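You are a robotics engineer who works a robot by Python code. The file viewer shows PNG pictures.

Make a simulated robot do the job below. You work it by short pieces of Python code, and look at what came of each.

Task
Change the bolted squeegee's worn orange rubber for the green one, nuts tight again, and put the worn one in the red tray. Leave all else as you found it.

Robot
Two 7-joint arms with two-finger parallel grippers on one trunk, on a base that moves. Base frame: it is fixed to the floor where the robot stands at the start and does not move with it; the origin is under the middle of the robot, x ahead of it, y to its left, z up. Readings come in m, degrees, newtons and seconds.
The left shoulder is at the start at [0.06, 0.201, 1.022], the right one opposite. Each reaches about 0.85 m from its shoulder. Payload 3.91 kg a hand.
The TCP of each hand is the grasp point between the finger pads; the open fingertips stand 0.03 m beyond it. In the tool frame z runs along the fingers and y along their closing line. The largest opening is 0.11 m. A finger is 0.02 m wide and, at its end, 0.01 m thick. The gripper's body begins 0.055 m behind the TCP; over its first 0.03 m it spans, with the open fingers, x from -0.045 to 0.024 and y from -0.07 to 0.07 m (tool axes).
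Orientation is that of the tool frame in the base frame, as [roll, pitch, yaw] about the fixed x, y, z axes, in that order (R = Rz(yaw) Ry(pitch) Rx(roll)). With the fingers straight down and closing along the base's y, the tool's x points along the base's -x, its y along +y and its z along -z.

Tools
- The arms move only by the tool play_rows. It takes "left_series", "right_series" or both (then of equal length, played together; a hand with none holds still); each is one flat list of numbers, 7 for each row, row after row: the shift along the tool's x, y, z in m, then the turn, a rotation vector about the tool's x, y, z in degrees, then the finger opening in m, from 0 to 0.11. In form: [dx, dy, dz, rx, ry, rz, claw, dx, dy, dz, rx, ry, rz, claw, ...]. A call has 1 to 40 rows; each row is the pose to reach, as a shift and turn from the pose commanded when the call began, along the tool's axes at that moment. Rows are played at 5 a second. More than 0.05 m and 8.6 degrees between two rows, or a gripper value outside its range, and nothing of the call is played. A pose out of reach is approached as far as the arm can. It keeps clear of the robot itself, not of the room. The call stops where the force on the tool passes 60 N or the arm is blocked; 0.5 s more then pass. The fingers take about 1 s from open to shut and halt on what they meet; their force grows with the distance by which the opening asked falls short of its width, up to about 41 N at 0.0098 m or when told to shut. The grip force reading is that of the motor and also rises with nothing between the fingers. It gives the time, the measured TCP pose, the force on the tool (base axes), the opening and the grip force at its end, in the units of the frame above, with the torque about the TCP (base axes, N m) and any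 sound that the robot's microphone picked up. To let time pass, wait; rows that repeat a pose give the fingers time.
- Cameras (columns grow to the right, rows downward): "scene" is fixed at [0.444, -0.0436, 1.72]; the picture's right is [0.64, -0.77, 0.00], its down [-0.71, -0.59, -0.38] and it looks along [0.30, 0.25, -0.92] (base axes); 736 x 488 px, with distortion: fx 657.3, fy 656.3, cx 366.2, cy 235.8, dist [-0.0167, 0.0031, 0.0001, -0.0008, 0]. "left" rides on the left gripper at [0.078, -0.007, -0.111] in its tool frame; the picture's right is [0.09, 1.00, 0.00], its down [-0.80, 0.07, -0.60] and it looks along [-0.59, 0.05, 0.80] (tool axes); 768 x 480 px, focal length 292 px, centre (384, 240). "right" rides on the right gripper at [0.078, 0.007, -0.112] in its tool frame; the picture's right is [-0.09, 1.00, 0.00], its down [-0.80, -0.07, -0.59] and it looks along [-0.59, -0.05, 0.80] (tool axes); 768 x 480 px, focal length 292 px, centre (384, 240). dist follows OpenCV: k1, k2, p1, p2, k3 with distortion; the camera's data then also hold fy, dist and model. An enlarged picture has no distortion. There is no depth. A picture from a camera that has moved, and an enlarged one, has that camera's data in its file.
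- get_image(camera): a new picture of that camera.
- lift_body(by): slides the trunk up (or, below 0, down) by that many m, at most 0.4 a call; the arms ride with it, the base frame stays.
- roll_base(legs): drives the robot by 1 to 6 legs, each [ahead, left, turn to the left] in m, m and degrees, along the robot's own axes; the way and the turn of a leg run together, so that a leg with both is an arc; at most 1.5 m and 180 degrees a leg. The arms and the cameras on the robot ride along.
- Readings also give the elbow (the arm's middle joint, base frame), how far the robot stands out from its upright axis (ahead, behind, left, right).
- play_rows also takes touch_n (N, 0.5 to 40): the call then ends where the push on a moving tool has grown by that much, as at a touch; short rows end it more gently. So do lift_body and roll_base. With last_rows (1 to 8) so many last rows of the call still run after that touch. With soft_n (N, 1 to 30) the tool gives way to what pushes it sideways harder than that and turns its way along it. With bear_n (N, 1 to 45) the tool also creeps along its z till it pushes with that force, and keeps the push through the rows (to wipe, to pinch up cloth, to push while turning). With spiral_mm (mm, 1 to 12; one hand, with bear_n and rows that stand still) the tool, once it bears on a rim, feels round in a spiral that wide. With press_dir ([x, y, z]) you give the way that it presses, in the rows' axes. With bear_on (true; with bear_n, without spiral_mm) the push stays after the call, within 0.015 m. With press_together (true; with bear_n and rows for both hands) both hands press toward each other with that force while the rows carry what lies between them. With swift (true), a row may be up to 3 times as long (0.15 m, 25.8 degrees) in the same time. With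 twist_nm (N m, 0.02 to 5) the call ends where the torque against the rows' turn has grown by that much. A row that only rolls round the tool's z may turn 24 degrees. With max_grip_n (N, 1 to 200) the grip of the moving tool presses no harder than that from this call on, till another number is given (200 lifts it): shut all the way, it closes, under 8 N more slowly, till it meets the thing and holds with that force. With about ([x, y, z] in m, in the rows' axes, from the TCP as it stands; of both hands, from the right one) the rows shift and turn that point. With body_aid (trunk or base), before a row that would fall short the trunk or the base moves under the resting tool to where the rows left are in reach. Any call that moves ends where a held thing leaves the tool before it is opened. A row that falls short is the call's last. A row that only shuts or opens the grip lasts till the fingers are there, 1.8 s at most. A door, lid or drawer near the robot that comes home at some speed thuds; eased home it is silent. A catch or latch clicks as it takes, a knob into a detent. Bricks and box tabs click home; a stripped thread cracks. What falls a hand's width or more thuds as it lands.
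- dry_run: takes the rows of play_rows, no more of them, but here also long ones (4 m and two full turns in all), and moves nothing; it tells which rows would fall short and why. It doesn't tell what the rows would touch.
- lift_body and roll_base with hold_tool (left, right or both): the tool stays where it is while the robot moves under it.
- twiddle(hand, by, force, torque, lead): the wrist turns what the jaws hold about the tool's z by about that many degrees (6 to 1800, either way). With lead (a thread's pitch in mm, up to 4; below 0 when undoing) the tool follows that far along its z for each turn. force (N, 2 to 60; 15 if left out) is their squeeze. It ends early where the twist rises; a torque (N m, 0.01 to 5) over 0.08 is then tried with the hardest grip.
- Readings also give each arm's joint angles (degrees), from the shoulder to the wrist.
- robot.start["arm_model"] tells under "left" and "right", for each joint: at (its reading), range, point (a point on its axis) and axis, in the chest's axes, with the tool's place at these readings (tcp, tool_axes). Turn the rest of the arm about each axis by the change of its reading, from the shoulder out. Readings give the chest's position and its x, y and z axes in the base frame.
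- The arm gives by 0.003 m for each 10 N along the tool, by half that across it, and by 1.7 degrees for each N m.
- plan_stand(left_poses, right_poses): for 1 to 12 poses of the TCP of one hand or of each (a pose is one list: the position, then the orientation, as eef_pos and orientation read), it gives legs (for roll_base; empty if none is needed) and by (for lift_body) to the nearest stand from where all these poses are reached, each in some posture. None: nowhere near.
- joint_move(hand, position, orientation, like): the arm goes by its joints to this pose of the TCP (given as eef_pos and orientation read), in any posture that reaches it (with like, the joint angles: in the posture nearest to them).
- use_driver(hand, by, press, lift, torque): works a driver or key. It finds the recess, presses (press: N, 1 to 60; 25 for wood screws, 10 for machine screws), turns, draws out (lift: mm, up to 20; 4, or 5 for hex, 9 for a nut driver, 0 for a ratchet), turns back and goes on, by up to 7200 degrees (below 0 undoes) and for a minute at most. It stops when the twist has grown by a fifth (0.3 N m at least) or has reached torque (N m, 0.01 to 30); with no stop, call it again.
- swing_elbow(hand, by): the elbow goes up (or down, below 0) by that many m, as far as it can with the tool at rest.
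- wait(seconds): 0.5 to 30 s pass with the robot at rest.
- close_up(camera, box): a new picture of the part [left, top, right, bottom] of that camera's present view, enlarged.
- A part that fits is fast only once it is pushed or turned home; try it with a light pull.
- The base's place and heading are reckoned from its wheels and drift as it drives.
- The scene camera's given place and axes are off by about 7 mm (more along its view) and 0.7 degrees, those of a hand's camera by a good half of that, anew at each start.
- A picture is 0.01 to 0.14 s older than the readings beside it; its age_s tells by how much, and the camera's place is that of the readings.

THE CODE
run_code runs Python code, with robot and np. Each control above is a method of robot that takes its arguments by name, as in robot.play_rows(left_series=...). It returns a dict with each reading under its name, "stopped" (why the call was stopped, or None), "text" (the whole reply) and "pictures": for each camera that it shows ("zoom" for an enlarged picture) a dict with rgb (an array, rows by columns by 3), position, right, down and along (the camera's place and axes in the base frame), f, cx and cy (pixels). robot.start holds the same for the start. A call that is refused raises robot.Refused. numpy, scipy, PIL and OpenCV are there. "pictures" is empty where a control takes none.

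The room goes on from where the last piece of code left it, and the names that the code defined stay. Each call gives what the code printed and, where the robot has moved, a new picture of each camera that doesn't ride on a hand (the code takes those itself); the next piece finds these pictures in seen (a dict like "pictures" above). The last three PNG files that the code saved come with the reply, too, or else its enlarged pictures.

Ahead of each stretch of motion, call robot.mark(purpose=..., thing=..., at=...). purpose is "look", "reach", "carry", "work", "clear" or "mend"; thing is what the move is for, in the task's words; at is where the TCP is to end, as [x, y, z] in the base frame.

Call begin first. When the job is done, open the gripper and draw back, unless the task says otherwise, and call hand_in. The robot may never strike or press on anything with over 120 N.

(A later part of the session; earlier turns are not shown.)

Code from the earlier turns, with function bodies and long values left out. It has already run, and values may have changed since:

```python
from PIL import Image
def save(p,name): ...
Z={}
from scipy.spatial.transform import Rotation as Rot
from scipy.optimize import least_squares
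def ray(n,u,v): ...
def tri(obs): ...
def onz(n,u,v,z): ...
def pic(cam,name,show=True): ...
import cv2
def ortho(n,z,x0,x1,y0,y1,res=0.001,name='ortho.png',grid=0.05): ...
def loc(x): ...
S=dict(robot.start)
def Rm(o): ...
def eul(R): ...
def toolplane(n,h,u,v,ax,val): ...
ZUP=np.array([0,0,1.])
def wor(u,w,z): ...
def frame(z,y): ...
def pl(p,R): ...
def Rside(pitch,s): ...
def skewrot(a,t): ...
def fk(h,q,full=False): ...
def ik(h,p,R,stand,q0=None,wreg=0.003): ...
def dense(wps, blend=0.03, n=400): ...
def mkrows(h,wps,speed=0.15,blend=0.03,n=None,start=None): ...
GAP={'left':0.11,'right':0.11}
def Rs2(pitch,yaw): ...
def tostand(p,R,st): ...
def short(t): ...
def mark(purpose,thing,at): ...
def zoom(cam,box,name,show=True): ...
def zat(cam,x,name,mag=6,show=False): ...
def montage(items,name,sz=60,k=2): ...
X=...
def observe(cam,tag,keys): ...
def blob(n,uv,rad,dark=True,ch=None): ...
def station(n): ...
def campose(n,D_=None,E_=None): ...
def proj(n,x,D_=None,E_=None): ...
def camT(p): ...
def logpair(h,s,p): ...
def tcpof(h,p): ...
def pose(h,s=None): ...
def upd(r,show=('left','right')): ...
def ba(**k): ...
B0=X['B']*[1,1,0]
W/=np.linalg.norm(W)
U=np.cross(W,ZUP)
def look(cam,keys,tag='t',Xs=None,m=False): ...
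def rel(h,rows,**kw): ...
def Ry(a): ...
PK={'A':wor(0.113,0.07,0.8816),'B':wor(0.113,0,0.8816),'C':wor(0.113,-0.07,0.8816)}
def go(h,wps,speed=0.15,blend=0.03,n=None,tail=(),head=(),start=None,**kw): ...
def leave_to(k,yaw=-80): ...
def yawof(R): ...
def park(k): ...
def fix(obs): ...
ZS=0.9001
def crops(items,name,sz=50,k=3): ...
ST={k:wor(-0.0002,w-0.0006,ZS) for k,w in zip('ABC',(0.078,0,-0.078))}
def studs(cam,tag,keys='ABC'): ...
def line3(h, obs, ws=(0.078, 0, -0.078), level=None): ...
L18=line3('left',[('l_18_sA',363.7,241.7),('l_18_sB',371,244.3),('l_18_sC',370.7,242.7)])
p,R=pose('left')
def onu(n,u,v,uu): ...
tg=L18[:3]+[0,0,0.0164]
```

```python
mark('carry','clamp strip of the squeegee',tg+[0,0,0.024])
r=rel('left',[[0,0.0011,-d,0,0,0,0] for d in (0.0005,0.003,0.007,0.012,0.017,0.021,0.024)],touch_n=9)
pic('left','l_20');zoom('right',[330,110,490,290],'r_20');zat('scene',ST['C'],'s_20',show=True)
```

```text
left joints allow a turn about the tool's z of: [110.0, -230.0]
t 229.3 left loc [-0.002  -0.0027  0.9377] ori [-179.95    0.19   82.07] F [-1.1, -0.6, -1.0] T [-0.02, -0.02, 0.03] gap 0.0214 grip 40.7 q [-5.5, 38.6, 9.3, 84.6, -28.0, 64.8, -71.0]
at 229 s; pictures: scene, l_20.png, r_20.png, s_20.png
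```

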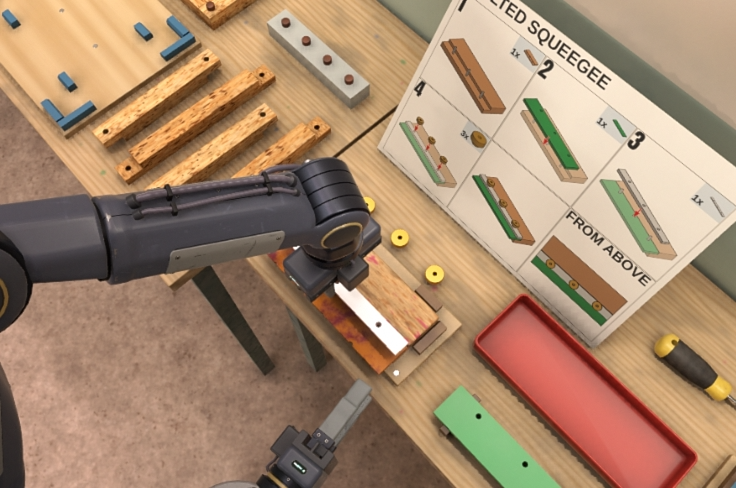

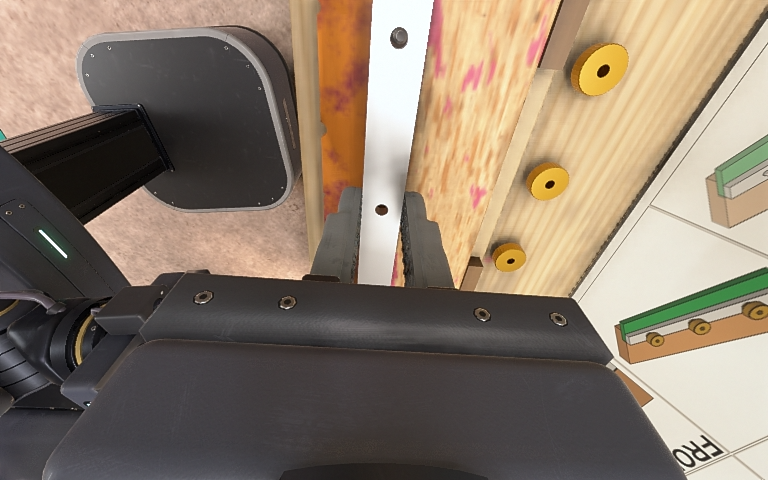

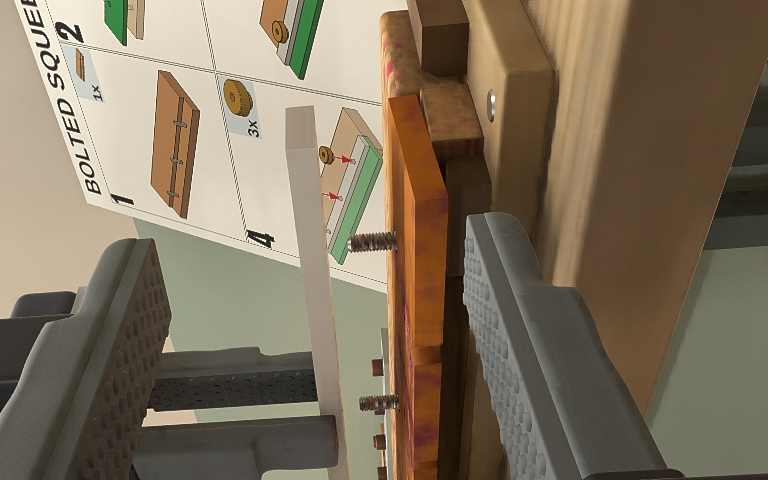

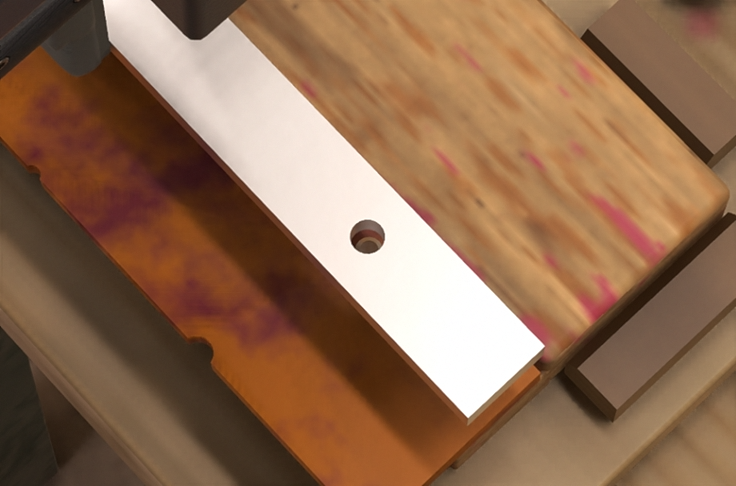

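```python
zoom('left',[336,0,464,80],'l_20a',False);zoom('left',[318,165,446,245],'l_20b',False);zoom('left',[420,0,676,300],'l_20c',False)
for k in 'ABC': X['n'+k]=PK[k]*[1,1,0]+[0,0,0.8652]
NUT20=look('left',['nA','nB','nC'],'20');NS=look('scene',['nB','nC'],'20')
P20=pose('left')
def both(lw,rw,n,lb=0.03,rb=0.03,ls=None,rs=None,**kw):
    lr=mkrows('left',lw,n=n,blend=lb,start=ls);rr=mkrows('right',rw,n=n,blend=rb,start=rs)
    t=robot.dry_run(left_series=lr,right_series=rr)['text']
    if 'every row' not in t: raise RuntimeError(t)
    r=robot.play_rows(left_series=lr,right_series=rr,**kw);GAP.update(left=lr[-1],right=rr[-1]);return upd(r)
p,R=P20
LWAIT=wor(-0.01,0.27,0.985)
RS=Rs2(0,10);GR=wor(-0.0178,0,0.8803)-0.03*RS[:,2]
pre=GR-0.03*RS[:,2]
mark('reach','worn orange rubber',pre)
both([(p+[0,0,0.03],R,0),(LWAIT,R,0)],[(pre-0.012*RS[:,2],RS,0.016),(pre,RS,0.014)],n=14,lb=0.02,rb=0.01)
pic('right','r_21');zoom('right',[318,165,446,245],'r_21z');zoom('scene',[250,210,410,380],'s_21')
```

```text
l_20_nA loc [0.1142 0.0688 0.8652] off mm [ 1.1655 -1.1858] dia [5.5499 8.5873]
l_20_nB loc [ 0.1143 -0.0004  0.8652] off mm [ 1.3496 -0.3708] dia [5.1595 7.4194]
l_20_nC loc [ 0.1119 -0.0714  0.8652] off mm [-1.1269 -1.3911] dia [4.6038 6.8995]
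s_20_nB loc [0.1161 0.0021 0.8652] off mm [3.1239 2.0999] dia [6.1566 6.6799]
s_20_nC loc [ 0.1137 -0.0694  0.8652] off mm [0.659  0.5573] dia [6.2657 6.7413]
left joints allow a turn about the tool's z of: [70.0, -310.0] | right joints allow a turn about the tool's z of: [130.0, -190.0]
t 232.6 left loc [-0.0134  0.2696  0.9861] ori [-179.86    0.22   82.1 ] F [-0.6, -0.4, -0.9] T [-0.02, -0.02, 0.03] gap 0.0214 grip 41.1 q [19.9, 36.4, 7.0, 60.9, -24.0, 78.8, -108.4]
t 232.6 right loc [-0.0761 -0.011   0.8809] ori [-90.18   0.14 -88.1 ] F [0.1, -1.1, 0.8] T [-0.01, -0.03, -0.02] gap 0.0139 grip 0.1 q [-68.9, 80.9, -13.7, 101.7, -116.3, 78.2, 78.0]
at 233 s; pictures: scene, r_21.png, r_21z.png, s_21.png
```

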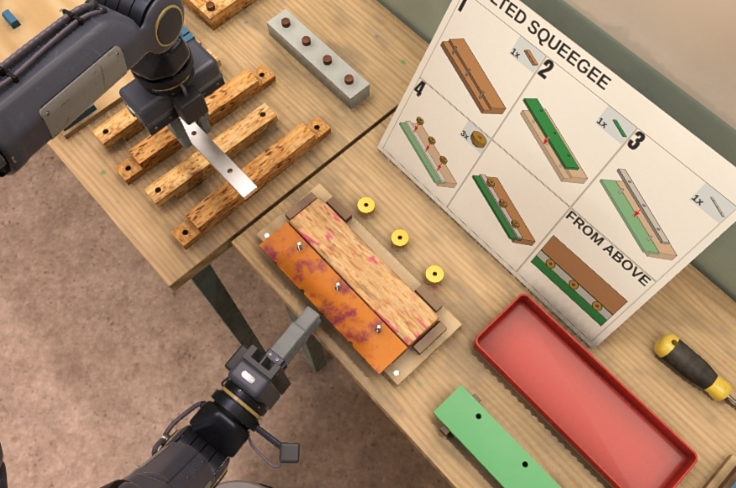

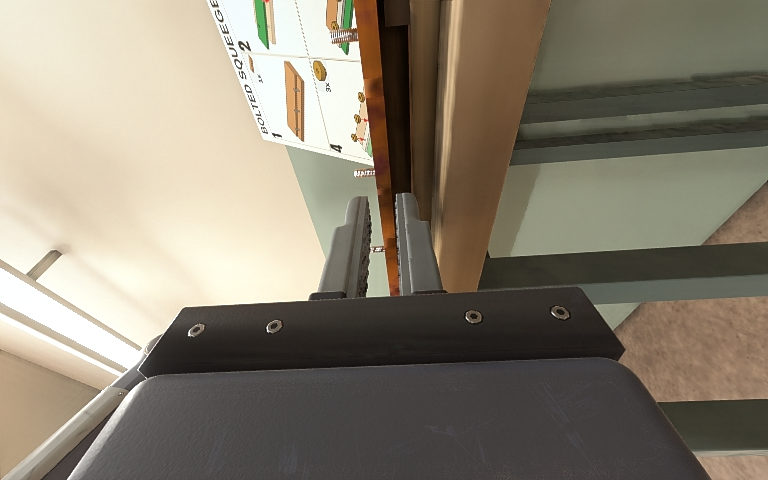

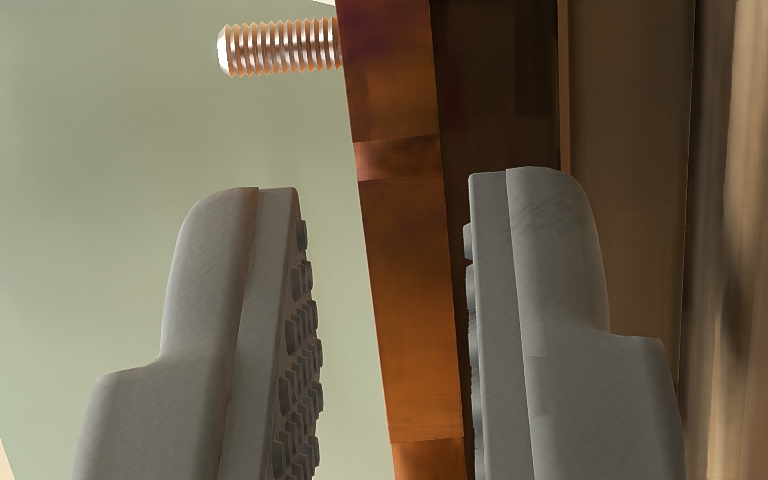

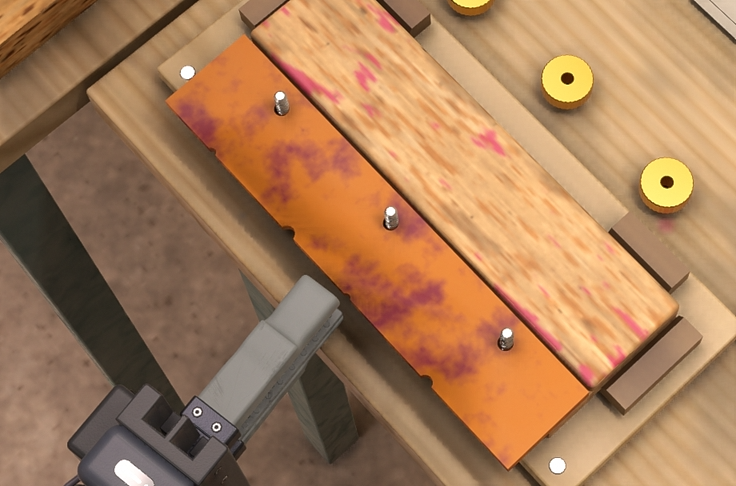

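```python
p,R=pose('right')
for nm,uv,uu in [('rub top',(358,180),-0.040),('rub bot',(443,176),-0.040),('rub top',(388,440),-0.040),('rub bot',(463,436),-0.040),('handle foot',(560,160),-0.0135),('plate edge',(570,160),-0.027),('stud',(217,52),-0.001)]:
    x=onu('r_21z',*uv,uu);print(nm,loc(x),R.T@(x-p))
for uv in [(296,188),(469,174),(598,230),(609,330),(660,340),(180,230),(160,355)]: print(uv,toolplane('r_21z','right',*uv,0,0.0097))
print('tip corners',loc(onz('s_21',304,275,0.895)),loc(onz('s_21',341,302,0.895)),'rubber corners',loc(onz('s_21',166,100,0.884)),loc(onz('s_21',508,467,0.884)))
crops(studs('scene','21'),'m.png')
```

```text
rub top [-0.04   -0.0107  0.8825] [ 0.0059 -0.0017  0.0357]
rub bot [-0.04   -0.0104  0.8745] [0.0057 0.0063 0.0357]
rub top [-0.04    0.0245  0.8827] [-0.0288 -0.0019  0.0417]
rub bot [-0.04    0.0247  0.8746] [-0.0289  0.0062  0.0417]
handle foot [-0.0135  0.009   0.8619] [-0.0089  0.0188  0.0652]
plate edge [-0.027  -0.0012  0.8617] [-0.0011  0.019   0.0501]
stud [-0.001  -0.0004  0.8997] [ 0.0024 -0.0191  0.0758]
(296, 188) [ 0.0097 -0.0066  0.0277]
(469, 174) [0.0097 0.0087 0.028 ]
(598, 230) [0.0097 0.0191 0.0166]
(609, 330) [0.0097 0.0186 0.0013]
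(660, 340) [ 0.0097  0.0223 -0.0005]
(180, 230) [ 0.0097 -0.0164  0.0216]
(160, 355) [ 0.0097 -0.0159  0.002 ]
tip corners [-0.049   0.0051  0.895 ] [-0.045  -0.0159  0.895 ] rubber corners [-0.0391  0.1193  0.884 ] [-0.0388 -0.12    0.884 ]
at 233 s; pictures: m.png
```

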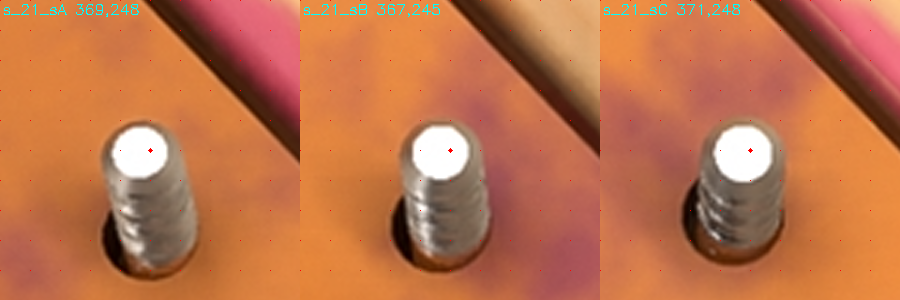

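```python
mark('reach','worn orange rubber',GR)
r=rel('right',[[0,-0.0005,d,0,0,0,0.014] for d in (0.004,0.009,0.014,0.019,0.024,0.0288)],touch_n=6)
zoom('right',[318,165,446,245],'r_22z')
if not r['stopped']:
    rel('right',[[0,0,0,0,0,0,0]])
    zoom('right',[318,165,446,245],'r_23z')
zoom('scene',[250,210,410,380],'s_22')
```

```text
right joints allow a turn about the tool's z of: [130.0, -160.0]
t 234.2 right loc [-0.0477 -0.006   0.8793] ori [-90.25   0.03 -88.23] F [0.1, 0.3, 0.8] T [-0.01, -0.02, 0.01] gap 0.0138 grip 0.1 q [-66.2, 81.4, -15.7, 98.3, -118.8, 75.5, 76.9]
left_mean force: [-0.16, 0.41, -1.16] | right_mean force: [0.25, 0.42, 1.28] | right joints allow a turn about the tool's z of: [130.0, -160.0]
t 235.0 right loc [-0.0473 -0.0056  0.8798] ori [-90.1   -0.05 -88.24] F [1.8, 0.2, 2.2] T [-0.02, -0.08, -0.03] gap 0.0074 grip 40.5 q [-66.2, 81.4, -15.7, 98.2, -118.8, 75.6, 76.8]
at 235 s; pictures: scene, r_22z.png, r_23z.png, s_22.png
```

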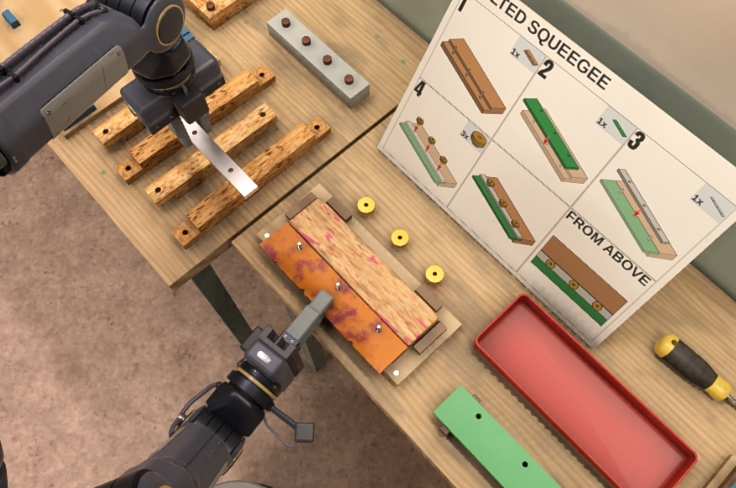

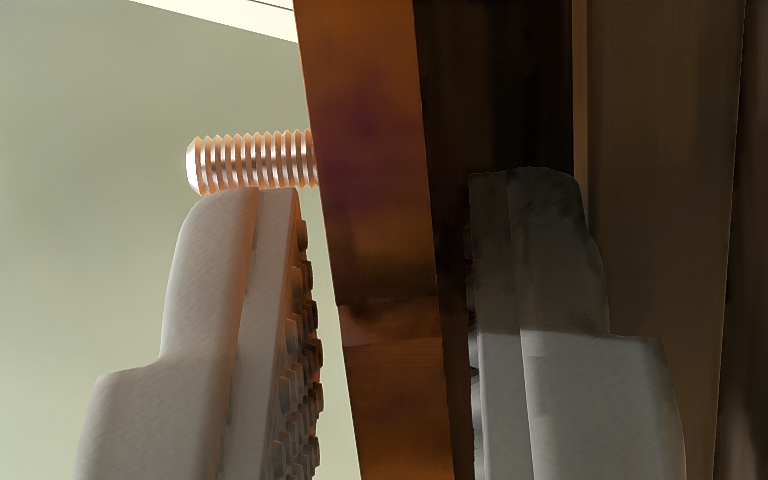

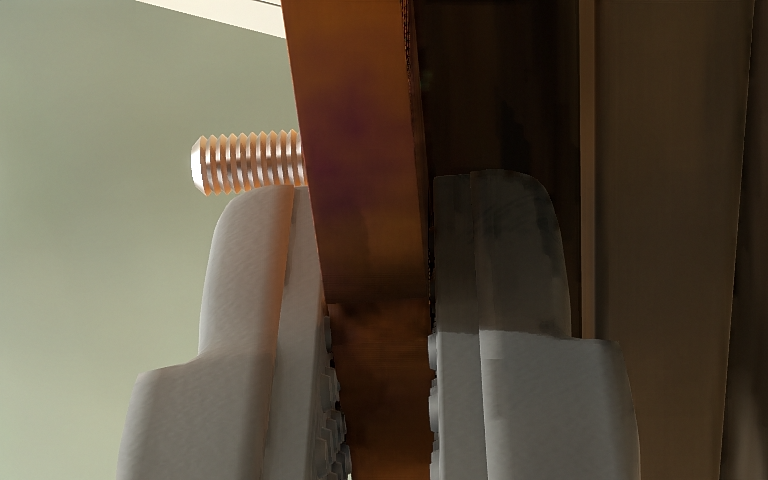

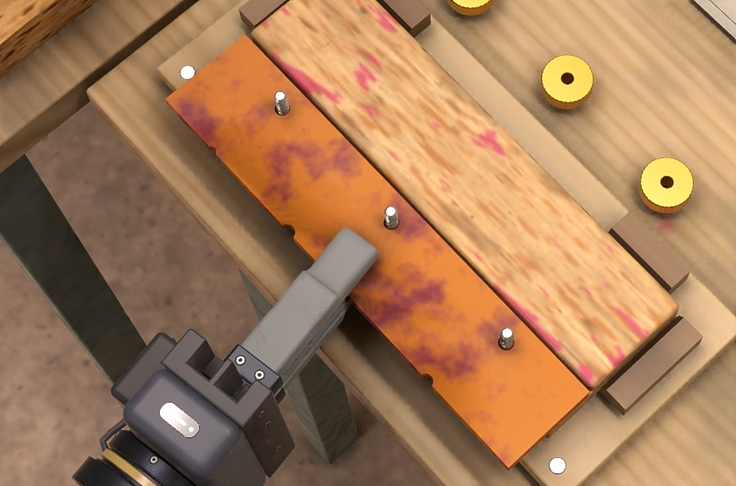

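```python
PG=pose('right')
mark('carry','worn orange rubber',GR+[0,0,0.036])
r=rel('right',[[0,-d,0,0,0,0,0] for d in (0.002,0.006,0.011,0.016,0.021,0.026,0.031,0.036)],touch_n=9)
pic('right','r_24');zoom('scene',[250,210,410,380],'s_24');zoom('scene',[455,280,715,488],'s_tray')
```

```text
right joints allow a turn about the tool's z of: [140.0, -220.0]
t 237.0 right loc [-0.0497 -0.0059  0.9173] ori [-90.34  -0.05 -88.22] F [0.8, 0.3, -0.8] T [0.01, 0.04, -0.02] gap 0.0074 grip 41.2 q [-67.4, 75.4, -15.9, 100.9, -118.4, 73.8, 73.6]
at 237 s; pictures: scene, r_24.png, s_24.png, s_tray.png
```

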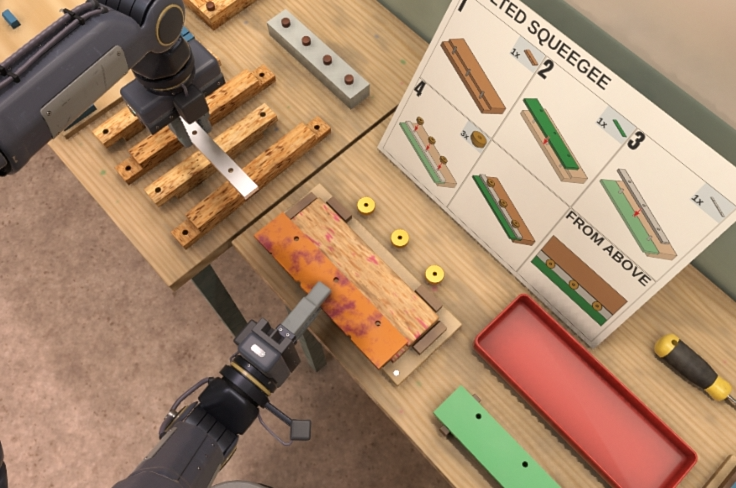

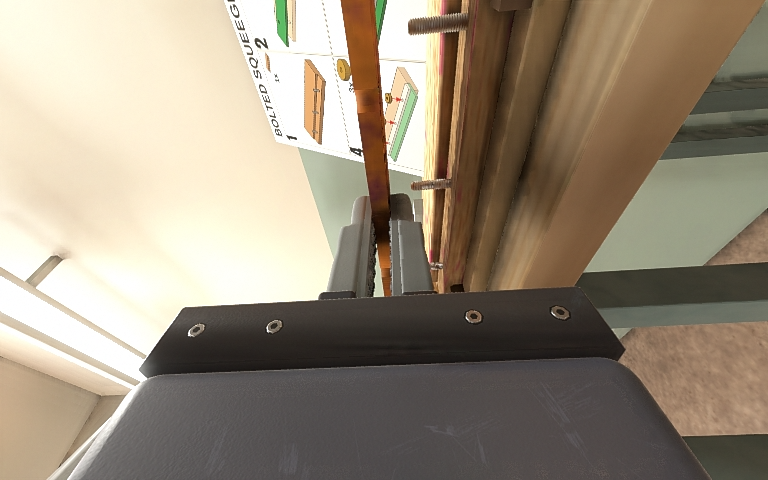

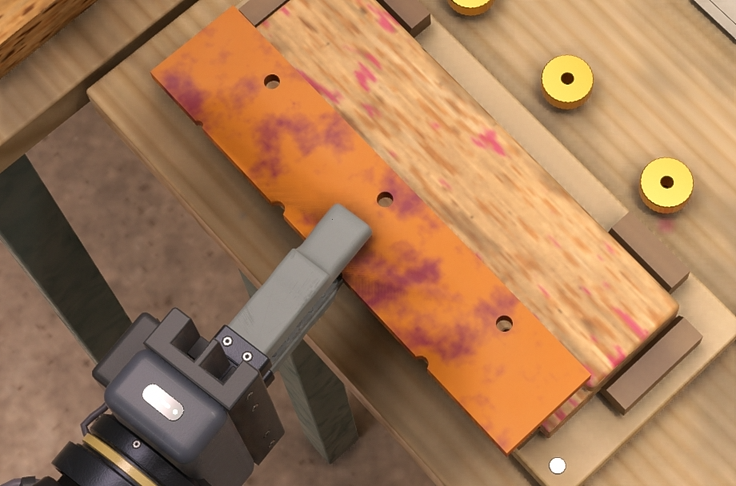

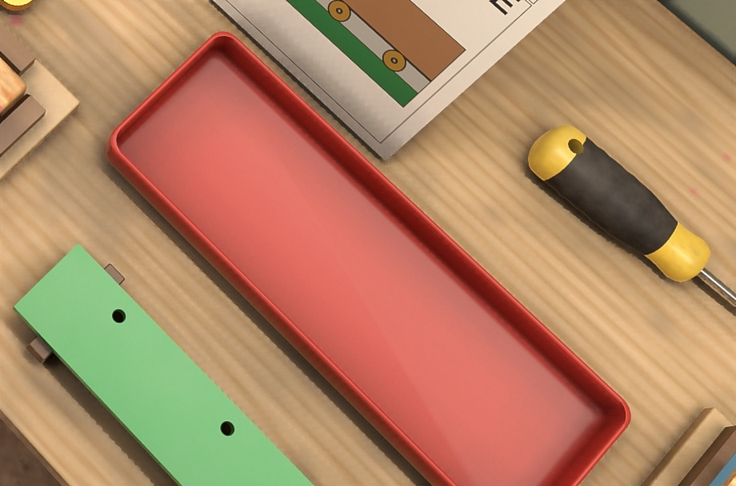

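```python
def ortl(n,z,u0,u1,w0,w1,res=0.0004,grid=0.02):
    us=np.arange(u1,u0,-res);ws=np.arange(w1,w0,-res)
    A,Bm=np.meshgrid(us,ws,indexing='ij');Pw=B0+A[...,None]*U+Bm[...,None]*W+z*ZUP
    uv=proj(n,Pw).astype('float32')
    im=cv2.remap(np.asarray(Z[n]['rgb']).astype('uint8'),uv[...,0],uv[...,1],cv2.INTER_CUBIC).copy()
    for x in np.arange(np.ceil(u0/grid)*grid,u1,grid):
        r=int(round((u1-x)/res));im[min(r,len(us)-1),::3]=(0,255,255);cv2.putText(im,'%.2f'%x,(2,r-2),0,0.4,(255,255,255))
    for y in np.arange(np.ceil(w0/grid)*grid,w1,grid):
        c=int(round((w1-y)/res));im[::3,min(c,len(ws)-1)]=(0,255,255);cv2.putText(im,'%.2f'%y,(c+2,im.shape[0]-4),0,0.35,(255,255,255))
    return im
Image.fromarray(np.vstack([ortl(n,0.876,0.06,0.2,-0.49,-0.14) for n in ['s_tray','r_1','l_17']])).save('m.png')
```

```text
at 237 s; pictures: m.png
```

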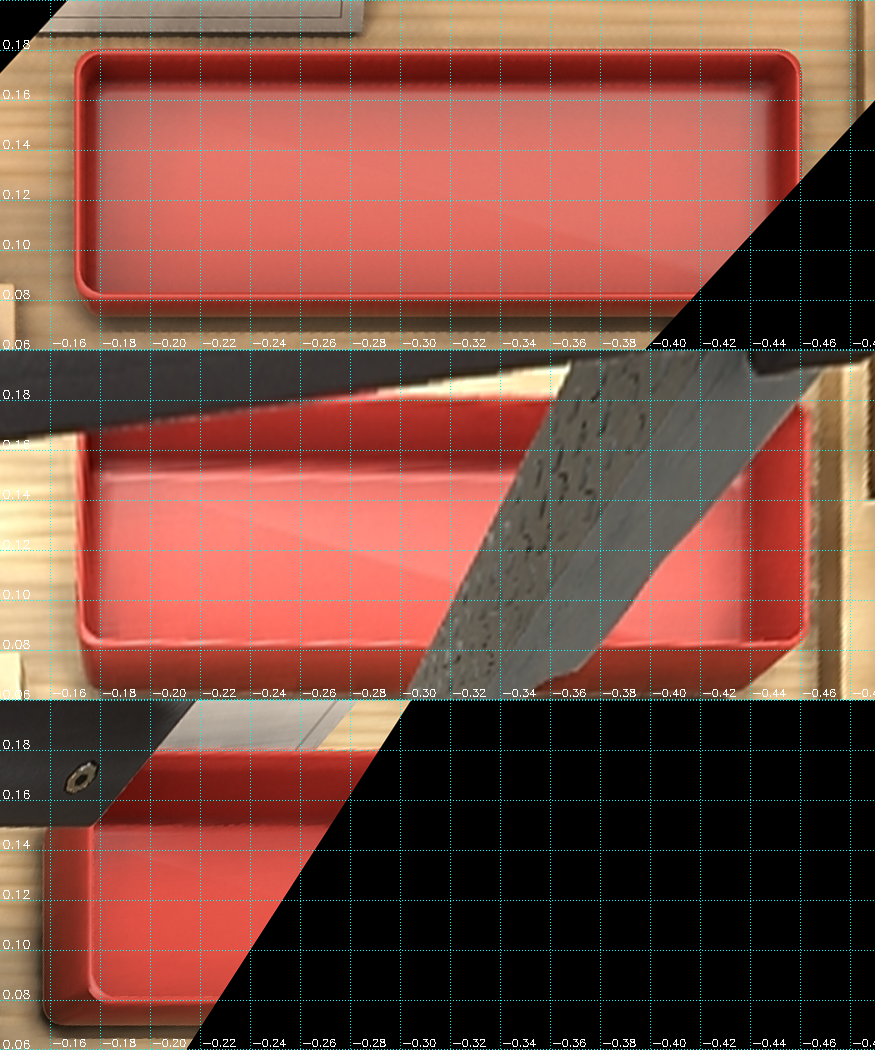

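```python
e0=wor(0.011,-0.0004,0.876);pg=wor(-0.0478,-0.0058,0.8802)
def held(u,w,z,th):
    Q=Rot.from_rotvec(W*np.radians(th)).as_matrix();return (wor(u,w,z)+Q@(pg-e0),Q@RS,0.0)
w=[held(0.07,-0.22,0.945,35),held(0.163,-0.315,0.91,50),held(0.163,-0.315,0.861,50)]
mark('carry','worn orange rubber to the red tray',w[-1][0]-[0,0,0.008])
go('right',w,speed=0.18,blend=[0.08,0.025])
pic('right','r_25');zoom('scene',[455,280,715,488],'s_25')
```

```text
right joints allow a turn about the tool's z of: [160.0, -240.0]
t 240.7 right loc [ 0.1342 -0.3205  0.9093] ori [-139.38    7.62  -91.14] F [-0.1, 0.0, -0.4] T [-0.02, 0.04, 0.0] gap 0.0074 grip 41.2 q [-19.1, 39.5, -24.5, 100.2, -138.2, -2.2, 50.7]
at 241 s; pictures: scene, r_25.png, s_25.png
```

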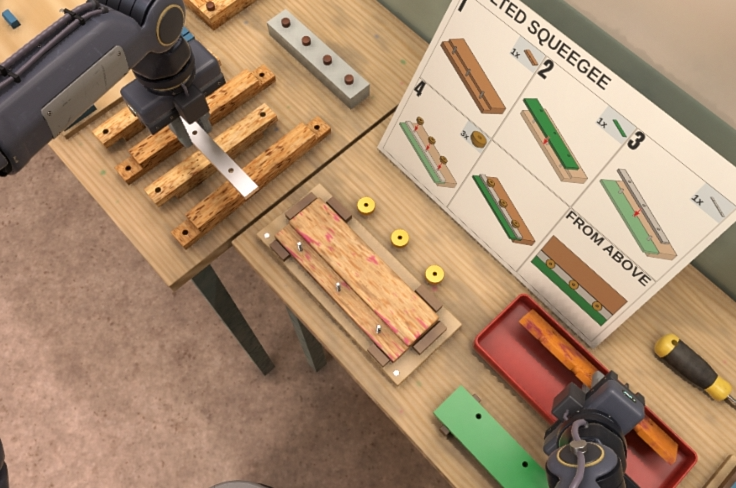

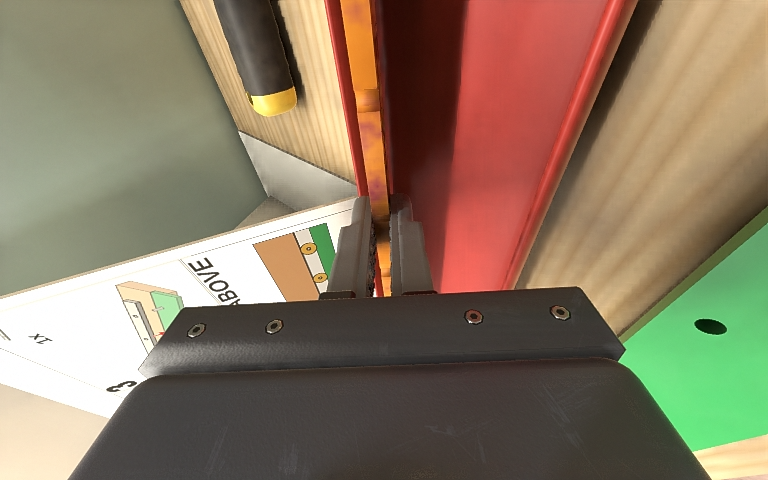

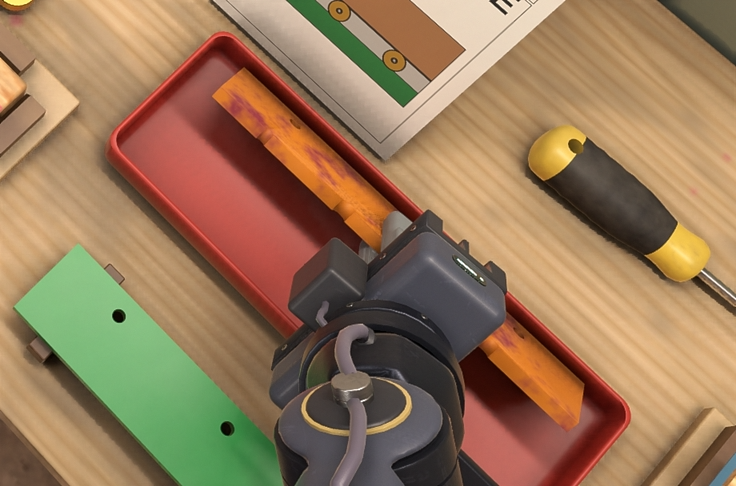

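```python
def relw(h,ds,gap=None,**kw):
    R=pose(h)[1];return rel(h,[list(R.T@np.array(d))+[0,0,0,GAP[h] if gap is None else gap] for d in ds],**kw)
r=relw('right',[[0,0,-d] for d in (0.003,0.0055,0.0075,0.009,0.0105)],touch_n=2.5)
p,R=pose('right')
RG=Rs2(90,0);GC=wor(0.0045,-0.3203,0.8725)
back=(-U*np.cos(np.radians(55))+ZUP*np.sin(np.radians(55)))
wout=[(p-0.014*U+[0,0,0.001],R,0.03),(p-0.014*U+0.05*back,R,0.035),(wor(0.03,-0.32,0.955),Rs2(80,0),0.062),(GC+[0,0,0.055],RG,0.064)]
print(robot.dry_run(right_series=mkrows('right',wout,n=22,blend=[0.005,0.02,0.02]))['text'])
pic('right','r_26')
```

```text
STOPPED: stopped in row 5 (right hand): the force on the tool changed by as much as was asked; the commanded pose now lies on the row's line, as far along as the tool got
right joints allow a turn about the tool's z of: [360.0, -240.0] | stopped in row 5 (right hand): the force on the tool changed by as much as was asked; the commanded pose now lies on the row's line, as far along as the tool got
t 242.3 right loc [ 0.1325 -0.319   0.9008] ori [-139.19    7.46  -91.25] F [-0.2, 0.6, -1.0] T [-0.03, 0.03, -0.01] gap 0.0074 grip 40.9 q [-17.1, 40.1, -22.1, 100.3, -138.1, -0.6, 49.8]
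every row is in reach
at 242 s; pictures: scene, r_26.png
```

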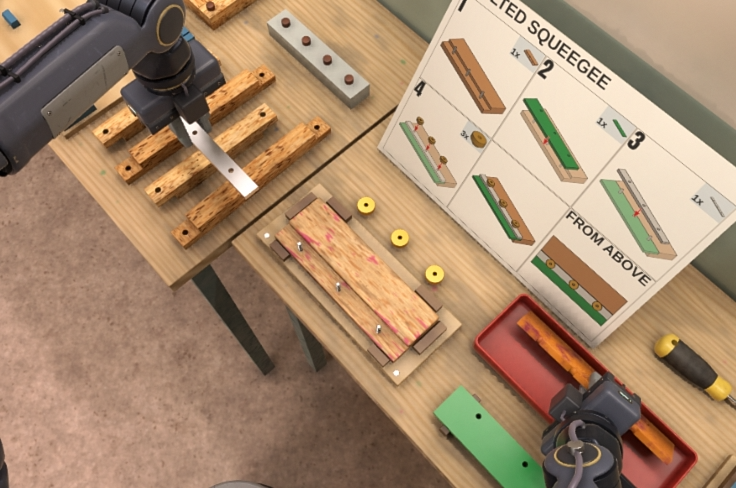

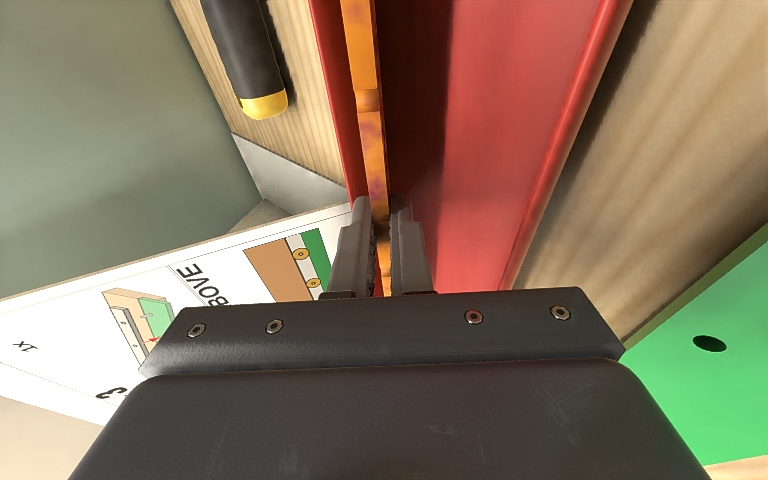

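```python
mark('clear','worn orange rubber in the red tray',wout[1][0])
rel('right',[[0,0,0,0,0,0,0.03]])
mark('reach','green rubber',wout[-1][0])
go('right',wout,n=20,blend=[0.005,0.02,0.02])
pic('right','r_27');zoom('scene',[455,280,715,488],'s_27')
```

```text
left_mean force: [-0.34, -0.11, -1.16] | right_mean force: [-0.29, 0.33, -0.39] | right joints allow a turn about the tool's z of: [360.0, -240.0]
t 243.1 right loc [ 0.1313 -0.3202  0.9005] ori [-139.27    7.38  -91.29] F [-0.2, -0.6, -0.7] T [0.0, -0.04, -0.01] gap 0.0299 grip 0.4 q [-17.3, 40.0, -22.3, 100.5, -138.0, -0.7, 49.8]
right joints allow a turn about the tool's z of: [120.0, -260.0]
t 247.5 right loc [ 0.006  -0.3198  0.9264] ori [-179.85    0.33  -98.01] F [0.3, -0.8, 0.6] T [0.0, 0.01, 0.02] gap 0.0635 grip 0.1 q [-51.8, 54.3, -70.0, 95.5, -145.1, -61.3, 74.8]
at 248 s; pictures: scene, r_27.png, s_27.png
```

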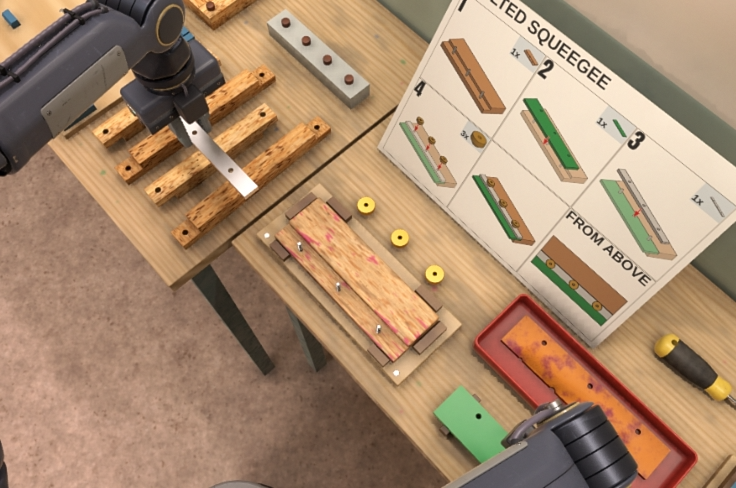

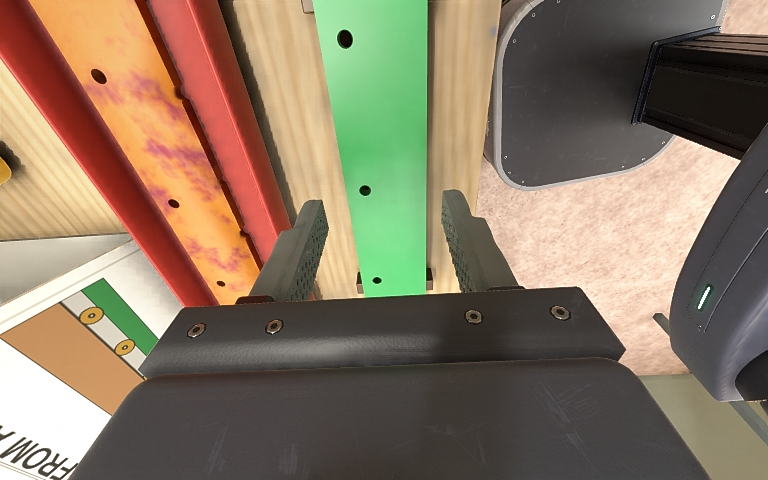

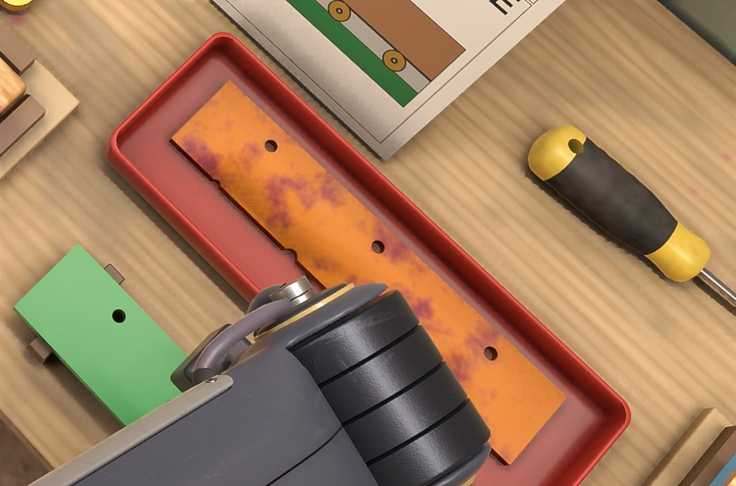

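```python
print(S['right_elbow'],S['left_elbow'],S['chest position'])
w=[(GC+[0,0,0.026],RG,0.06),(GC+[0,0,0.085],RG,0.05),(wor(-0.014,0,0.955),RG,0.05),(wor(-0.014,0,0.914),RG,0.05),(wor(-0.014,0,0.96),RG,0.06),(wor(-0.1,-0.25,1.0),RG,0.06)]
print(robot.dry_run(right_series=mkrows('right',w,n=36,blend=0))['text'])
X['G3']=wor(0.0175,-0.398,0.8732)
og=look('right',['G1','G2','G3'],'27',m=True)
zoom('right',[290,170,482,290],'r_27f')
```

```text
[0.3406, -0.0448, 1.2822] [0.3611, 0.3785, 1.2561] [0.1138, 0.0212, 1.0219]
every row is in reach
r_27_G1 loc [ 0.0168 -0.2426  0.8737] off mm [-0.2559 -0.4553] dia [5.1898 7.2788]
r_27_G2 loc [ 0.0166 -0.3205  0.8734] off mm [-0.5315 -0.2031] dia [6.5344 7.3248]
r_27_G3 loc [ 0.0163 -0.3983  0.8732] off mm [-1.2051 -0.2997] dia [7.2503 8.9019]
at 248 s; pictures: scene, m.png, r_27f.png
```

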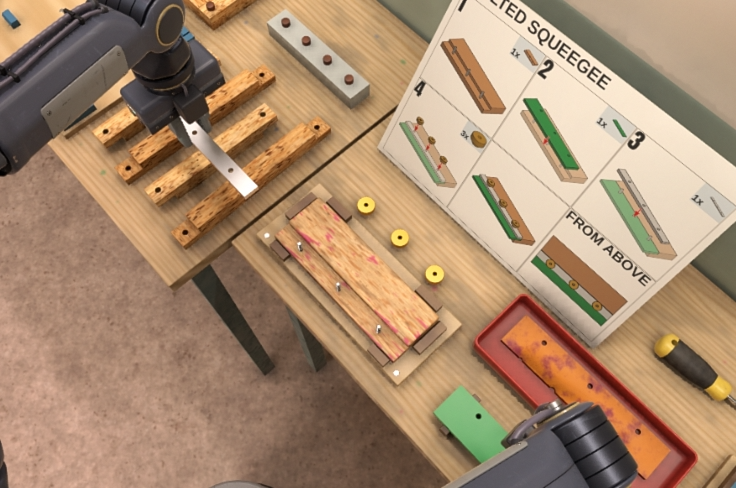

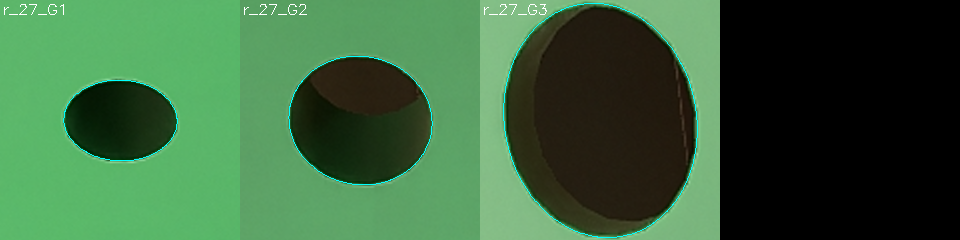

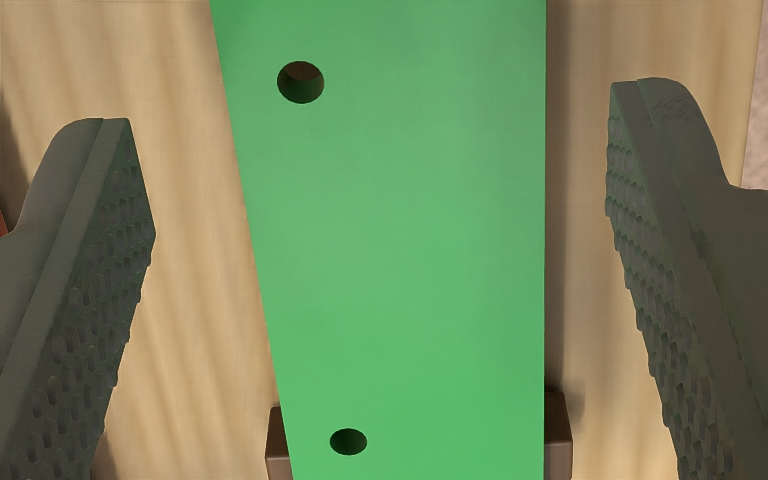

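```python
obs=[('r_27_'+k,*proj('r_27_'+k,og[k])) for k in ('G1','G2','G3')]
LG=line3('right',obs);p,R=pose('right');print('tool yaw',yawof(R),'x slope',np.degrees(R[2,0]),'y slope',np.degrees(R[2,1]))
print(toolplane('r_27f','right',128,118,0,0.0097),toolplane('r_27f','right',612,82,0,0.0097))
RG2=Rm([0,0,LG[3]])@RG
tg=LG[:3]-0.0125*U+[0,0,0.0238]
mark('reach','green rubber',tg)
go('right',[(tg+[0,0,0.012],RG2,0.062),(tg,RG2,0.059)],speed=0.06,blend=0.006,tail=[0.0])
pic('right','r_28');zoom('right',[290,170,482,290],'r_28f');zoom('scene',[420,370,580,488],'s_28')
```

```text
mid loc [ 0.0166 -0.3203  0.8731] yaw -0.19 slope 0.27 res [ 0. -0. -0.  0.  0. -0.] in tool [ 0.0007 -0.0105  0.0534]
tool yaw 89.93936655734707 x slope -0.32524236647188864 y slope -0.1471418015844905
[ 0.0097 -0.0314  0.0285] [0.0097 0.0335 0.0288]
right joints allow a turn about the tool's z of: [120.0, -260.0]
t 250.0 right loc [ 0.0049 -0.3208  0.8977] ori [179.87  -0.19 -97.95] F [0.2, -0.1, -0.1] T [-0.01, 0.0, 0.02] gap 0.0498 grip 41.2 q [-49.8, 56.8, -67.7, 97.0, -142.8, -57.5, 73.4]
at 250 s; pictures: scene, r_28.png, r_28f.png, s_28.png
```

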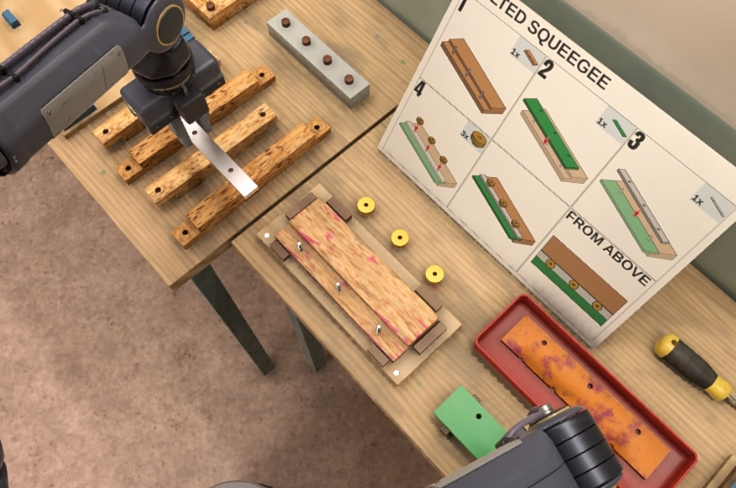

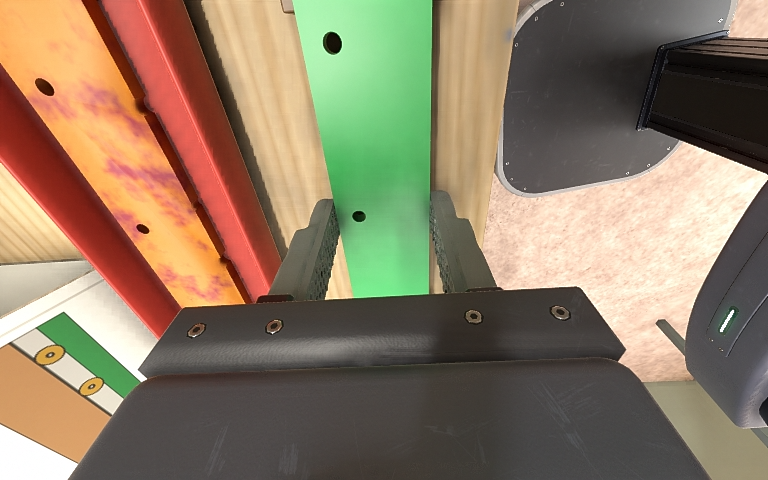

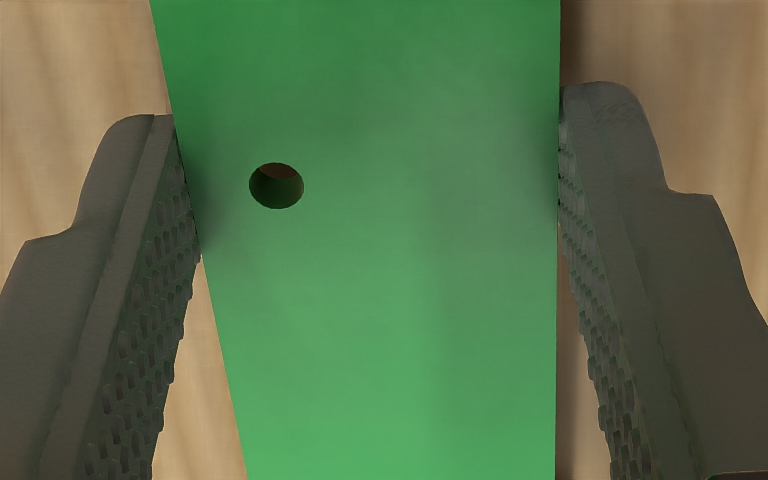

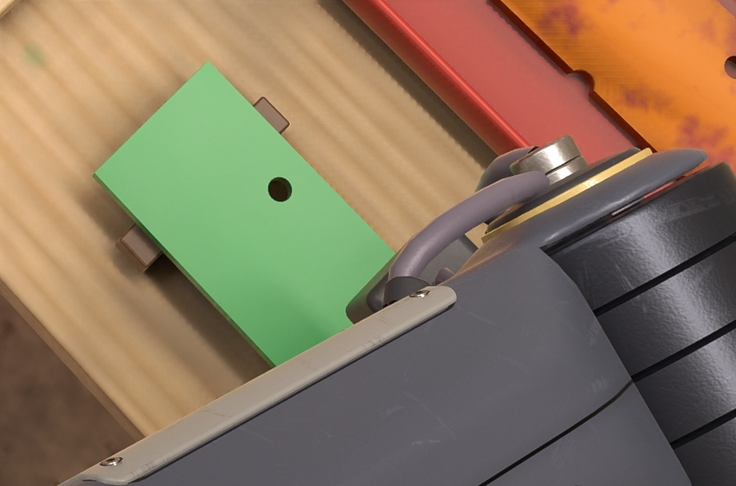

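```python
def scene_studs(tag,keys='ABC',z=0.8995):
    out={};it=[]
    for (n,c),k in zip(studs('scene',tag,keys),keys):
        g=np.asarray(Z[n]['rgb']).astype(float).min(2);yy,xx=np.mgrid[:g.shape[0],:g.shape[1]]
        gs=cv2.GaussianBlur(g,(0,0),4);m=np.hypot(xx-c[0],yy-c[1])<12;y0,x0=np.unravel_index(np.argmax(np.where(m,gs,0)),g.shape)
        mk=cv2.morphologyEx(((g>g[y0-2:y0+3,x0-2:x0+3].mean()*0.85)&(np.hypot(xx-x0,yy-y0)<12)).astype('uint8'),cv2.MORPH_OPEN,np.ones((5,5),'uint8'))>0
        cc=np.array([xx[mk].mean(),yy[mk].mean()]);out[k]=onz(n,*cc,z);it.append((n,cc));print(k,loc(out[k]),mk.sum())
    return out,it
SS,it=scene_studs('28')
X['screwL'][2]=X['screwR'][2]=0.8625
LM=look('scene',['nA','nB','nC','screwL','screwR'],'28')
og=look('right',['G2','G3'],'28')
LG=line3('right',[('r_28_'+k,*proj('r_28_'+k,og[k])) for k in ('G2','G3')],ws=(0,-0.078),level=0.01)
p,R=pose('right');hole_t=R.T@(LG[:3]-p)
syaw=np.degrees(np.arctan2(-(SS['A']-SS['C'])@U,(SS['A']-SS['C'])@W));print('stud yaw',syaw)
Rt=Rm([0,0,syaw-LG[3]])@R;tg=SS['B']+[0,0,0.008+0.005]-Rt@hole_t;print(loc(tg))
mark('carry','green rubber onto the studs',tg-[0,0,0.021])
go('right',[(p+[0,0,0.058],R,0),(tg+[0,0,0.02],Rt,0),(tg,Rt,0)],speed=0.15,blend=[0.025,0.015])
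pic('right','r_29');pic('left','l_29');zoom('scene',[250,190,450,390],'s_29')
```

```text
A [-0.0007  0.0781  0.8995] 222
B [-0.0007 -0.0001  0.8995] 244
C [-0.0007 -0.0782  0.8995] 267
s_28_nA loc [0.1159 0.0719 0.8652] off mm [2.8698 1.8675] dia [6.0388 6.7134]
s_28_nB loc [0.1161 0.0021 0.8652] off mm [3.1285 2.1   ] dia [6.1506 6.6772]
s_28_nC loc [ 0.1137 -0.0694  0.8652] off mm [0.659  0.5544] dia [6.2658 6.7472]
s_28_screwL loc [-0.0189  0.1328  0.8625] off mm [0.1848 0.7414] dia [6.1499 6.8292]
s_28_screwR loc [-0.0188 -0.1318  0.8625] off mm [0.1335 0.1894] dia [6.7071 6.8073]
r_28_G2 loc [ 0.0171 -0.321   0.8734] off mm [ 0.0102 -0.7434] dia [6.2109 7.3711]
r_28_G3 loc [ 0.0169 -0.3995  0.8732] off mm [-0.5941 -1.484 ] dia [7.2948 8.9937]
mid loc [ 0.017  -0.3215  0.8743] yaw -0.17 slope -0.00 res [-0. -0. -0. -0. -0.] in tool [ 0.0007 -0.0122  0.0234]
stud yaw 0.004294014493170378
[-0.0128  0.0006  0.9359]
right joints allow a turn about the tool's z of: [60.0, -300.0]
t 253.9 right loc [-0.0143  0.001   0.9363] ori [179.81  -0.17 -97.94] F [-0.2, -0.3, -2.2] T [0.0, 0.02, -0.01] gap 0.0498 grip 40.7 q [-62.5, 79.6, -65.5, 53.1, -133.1, -83.0, 115.6]
at 254 s; pictures: scene, r_29.png, l_29.png, s_29.png
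```

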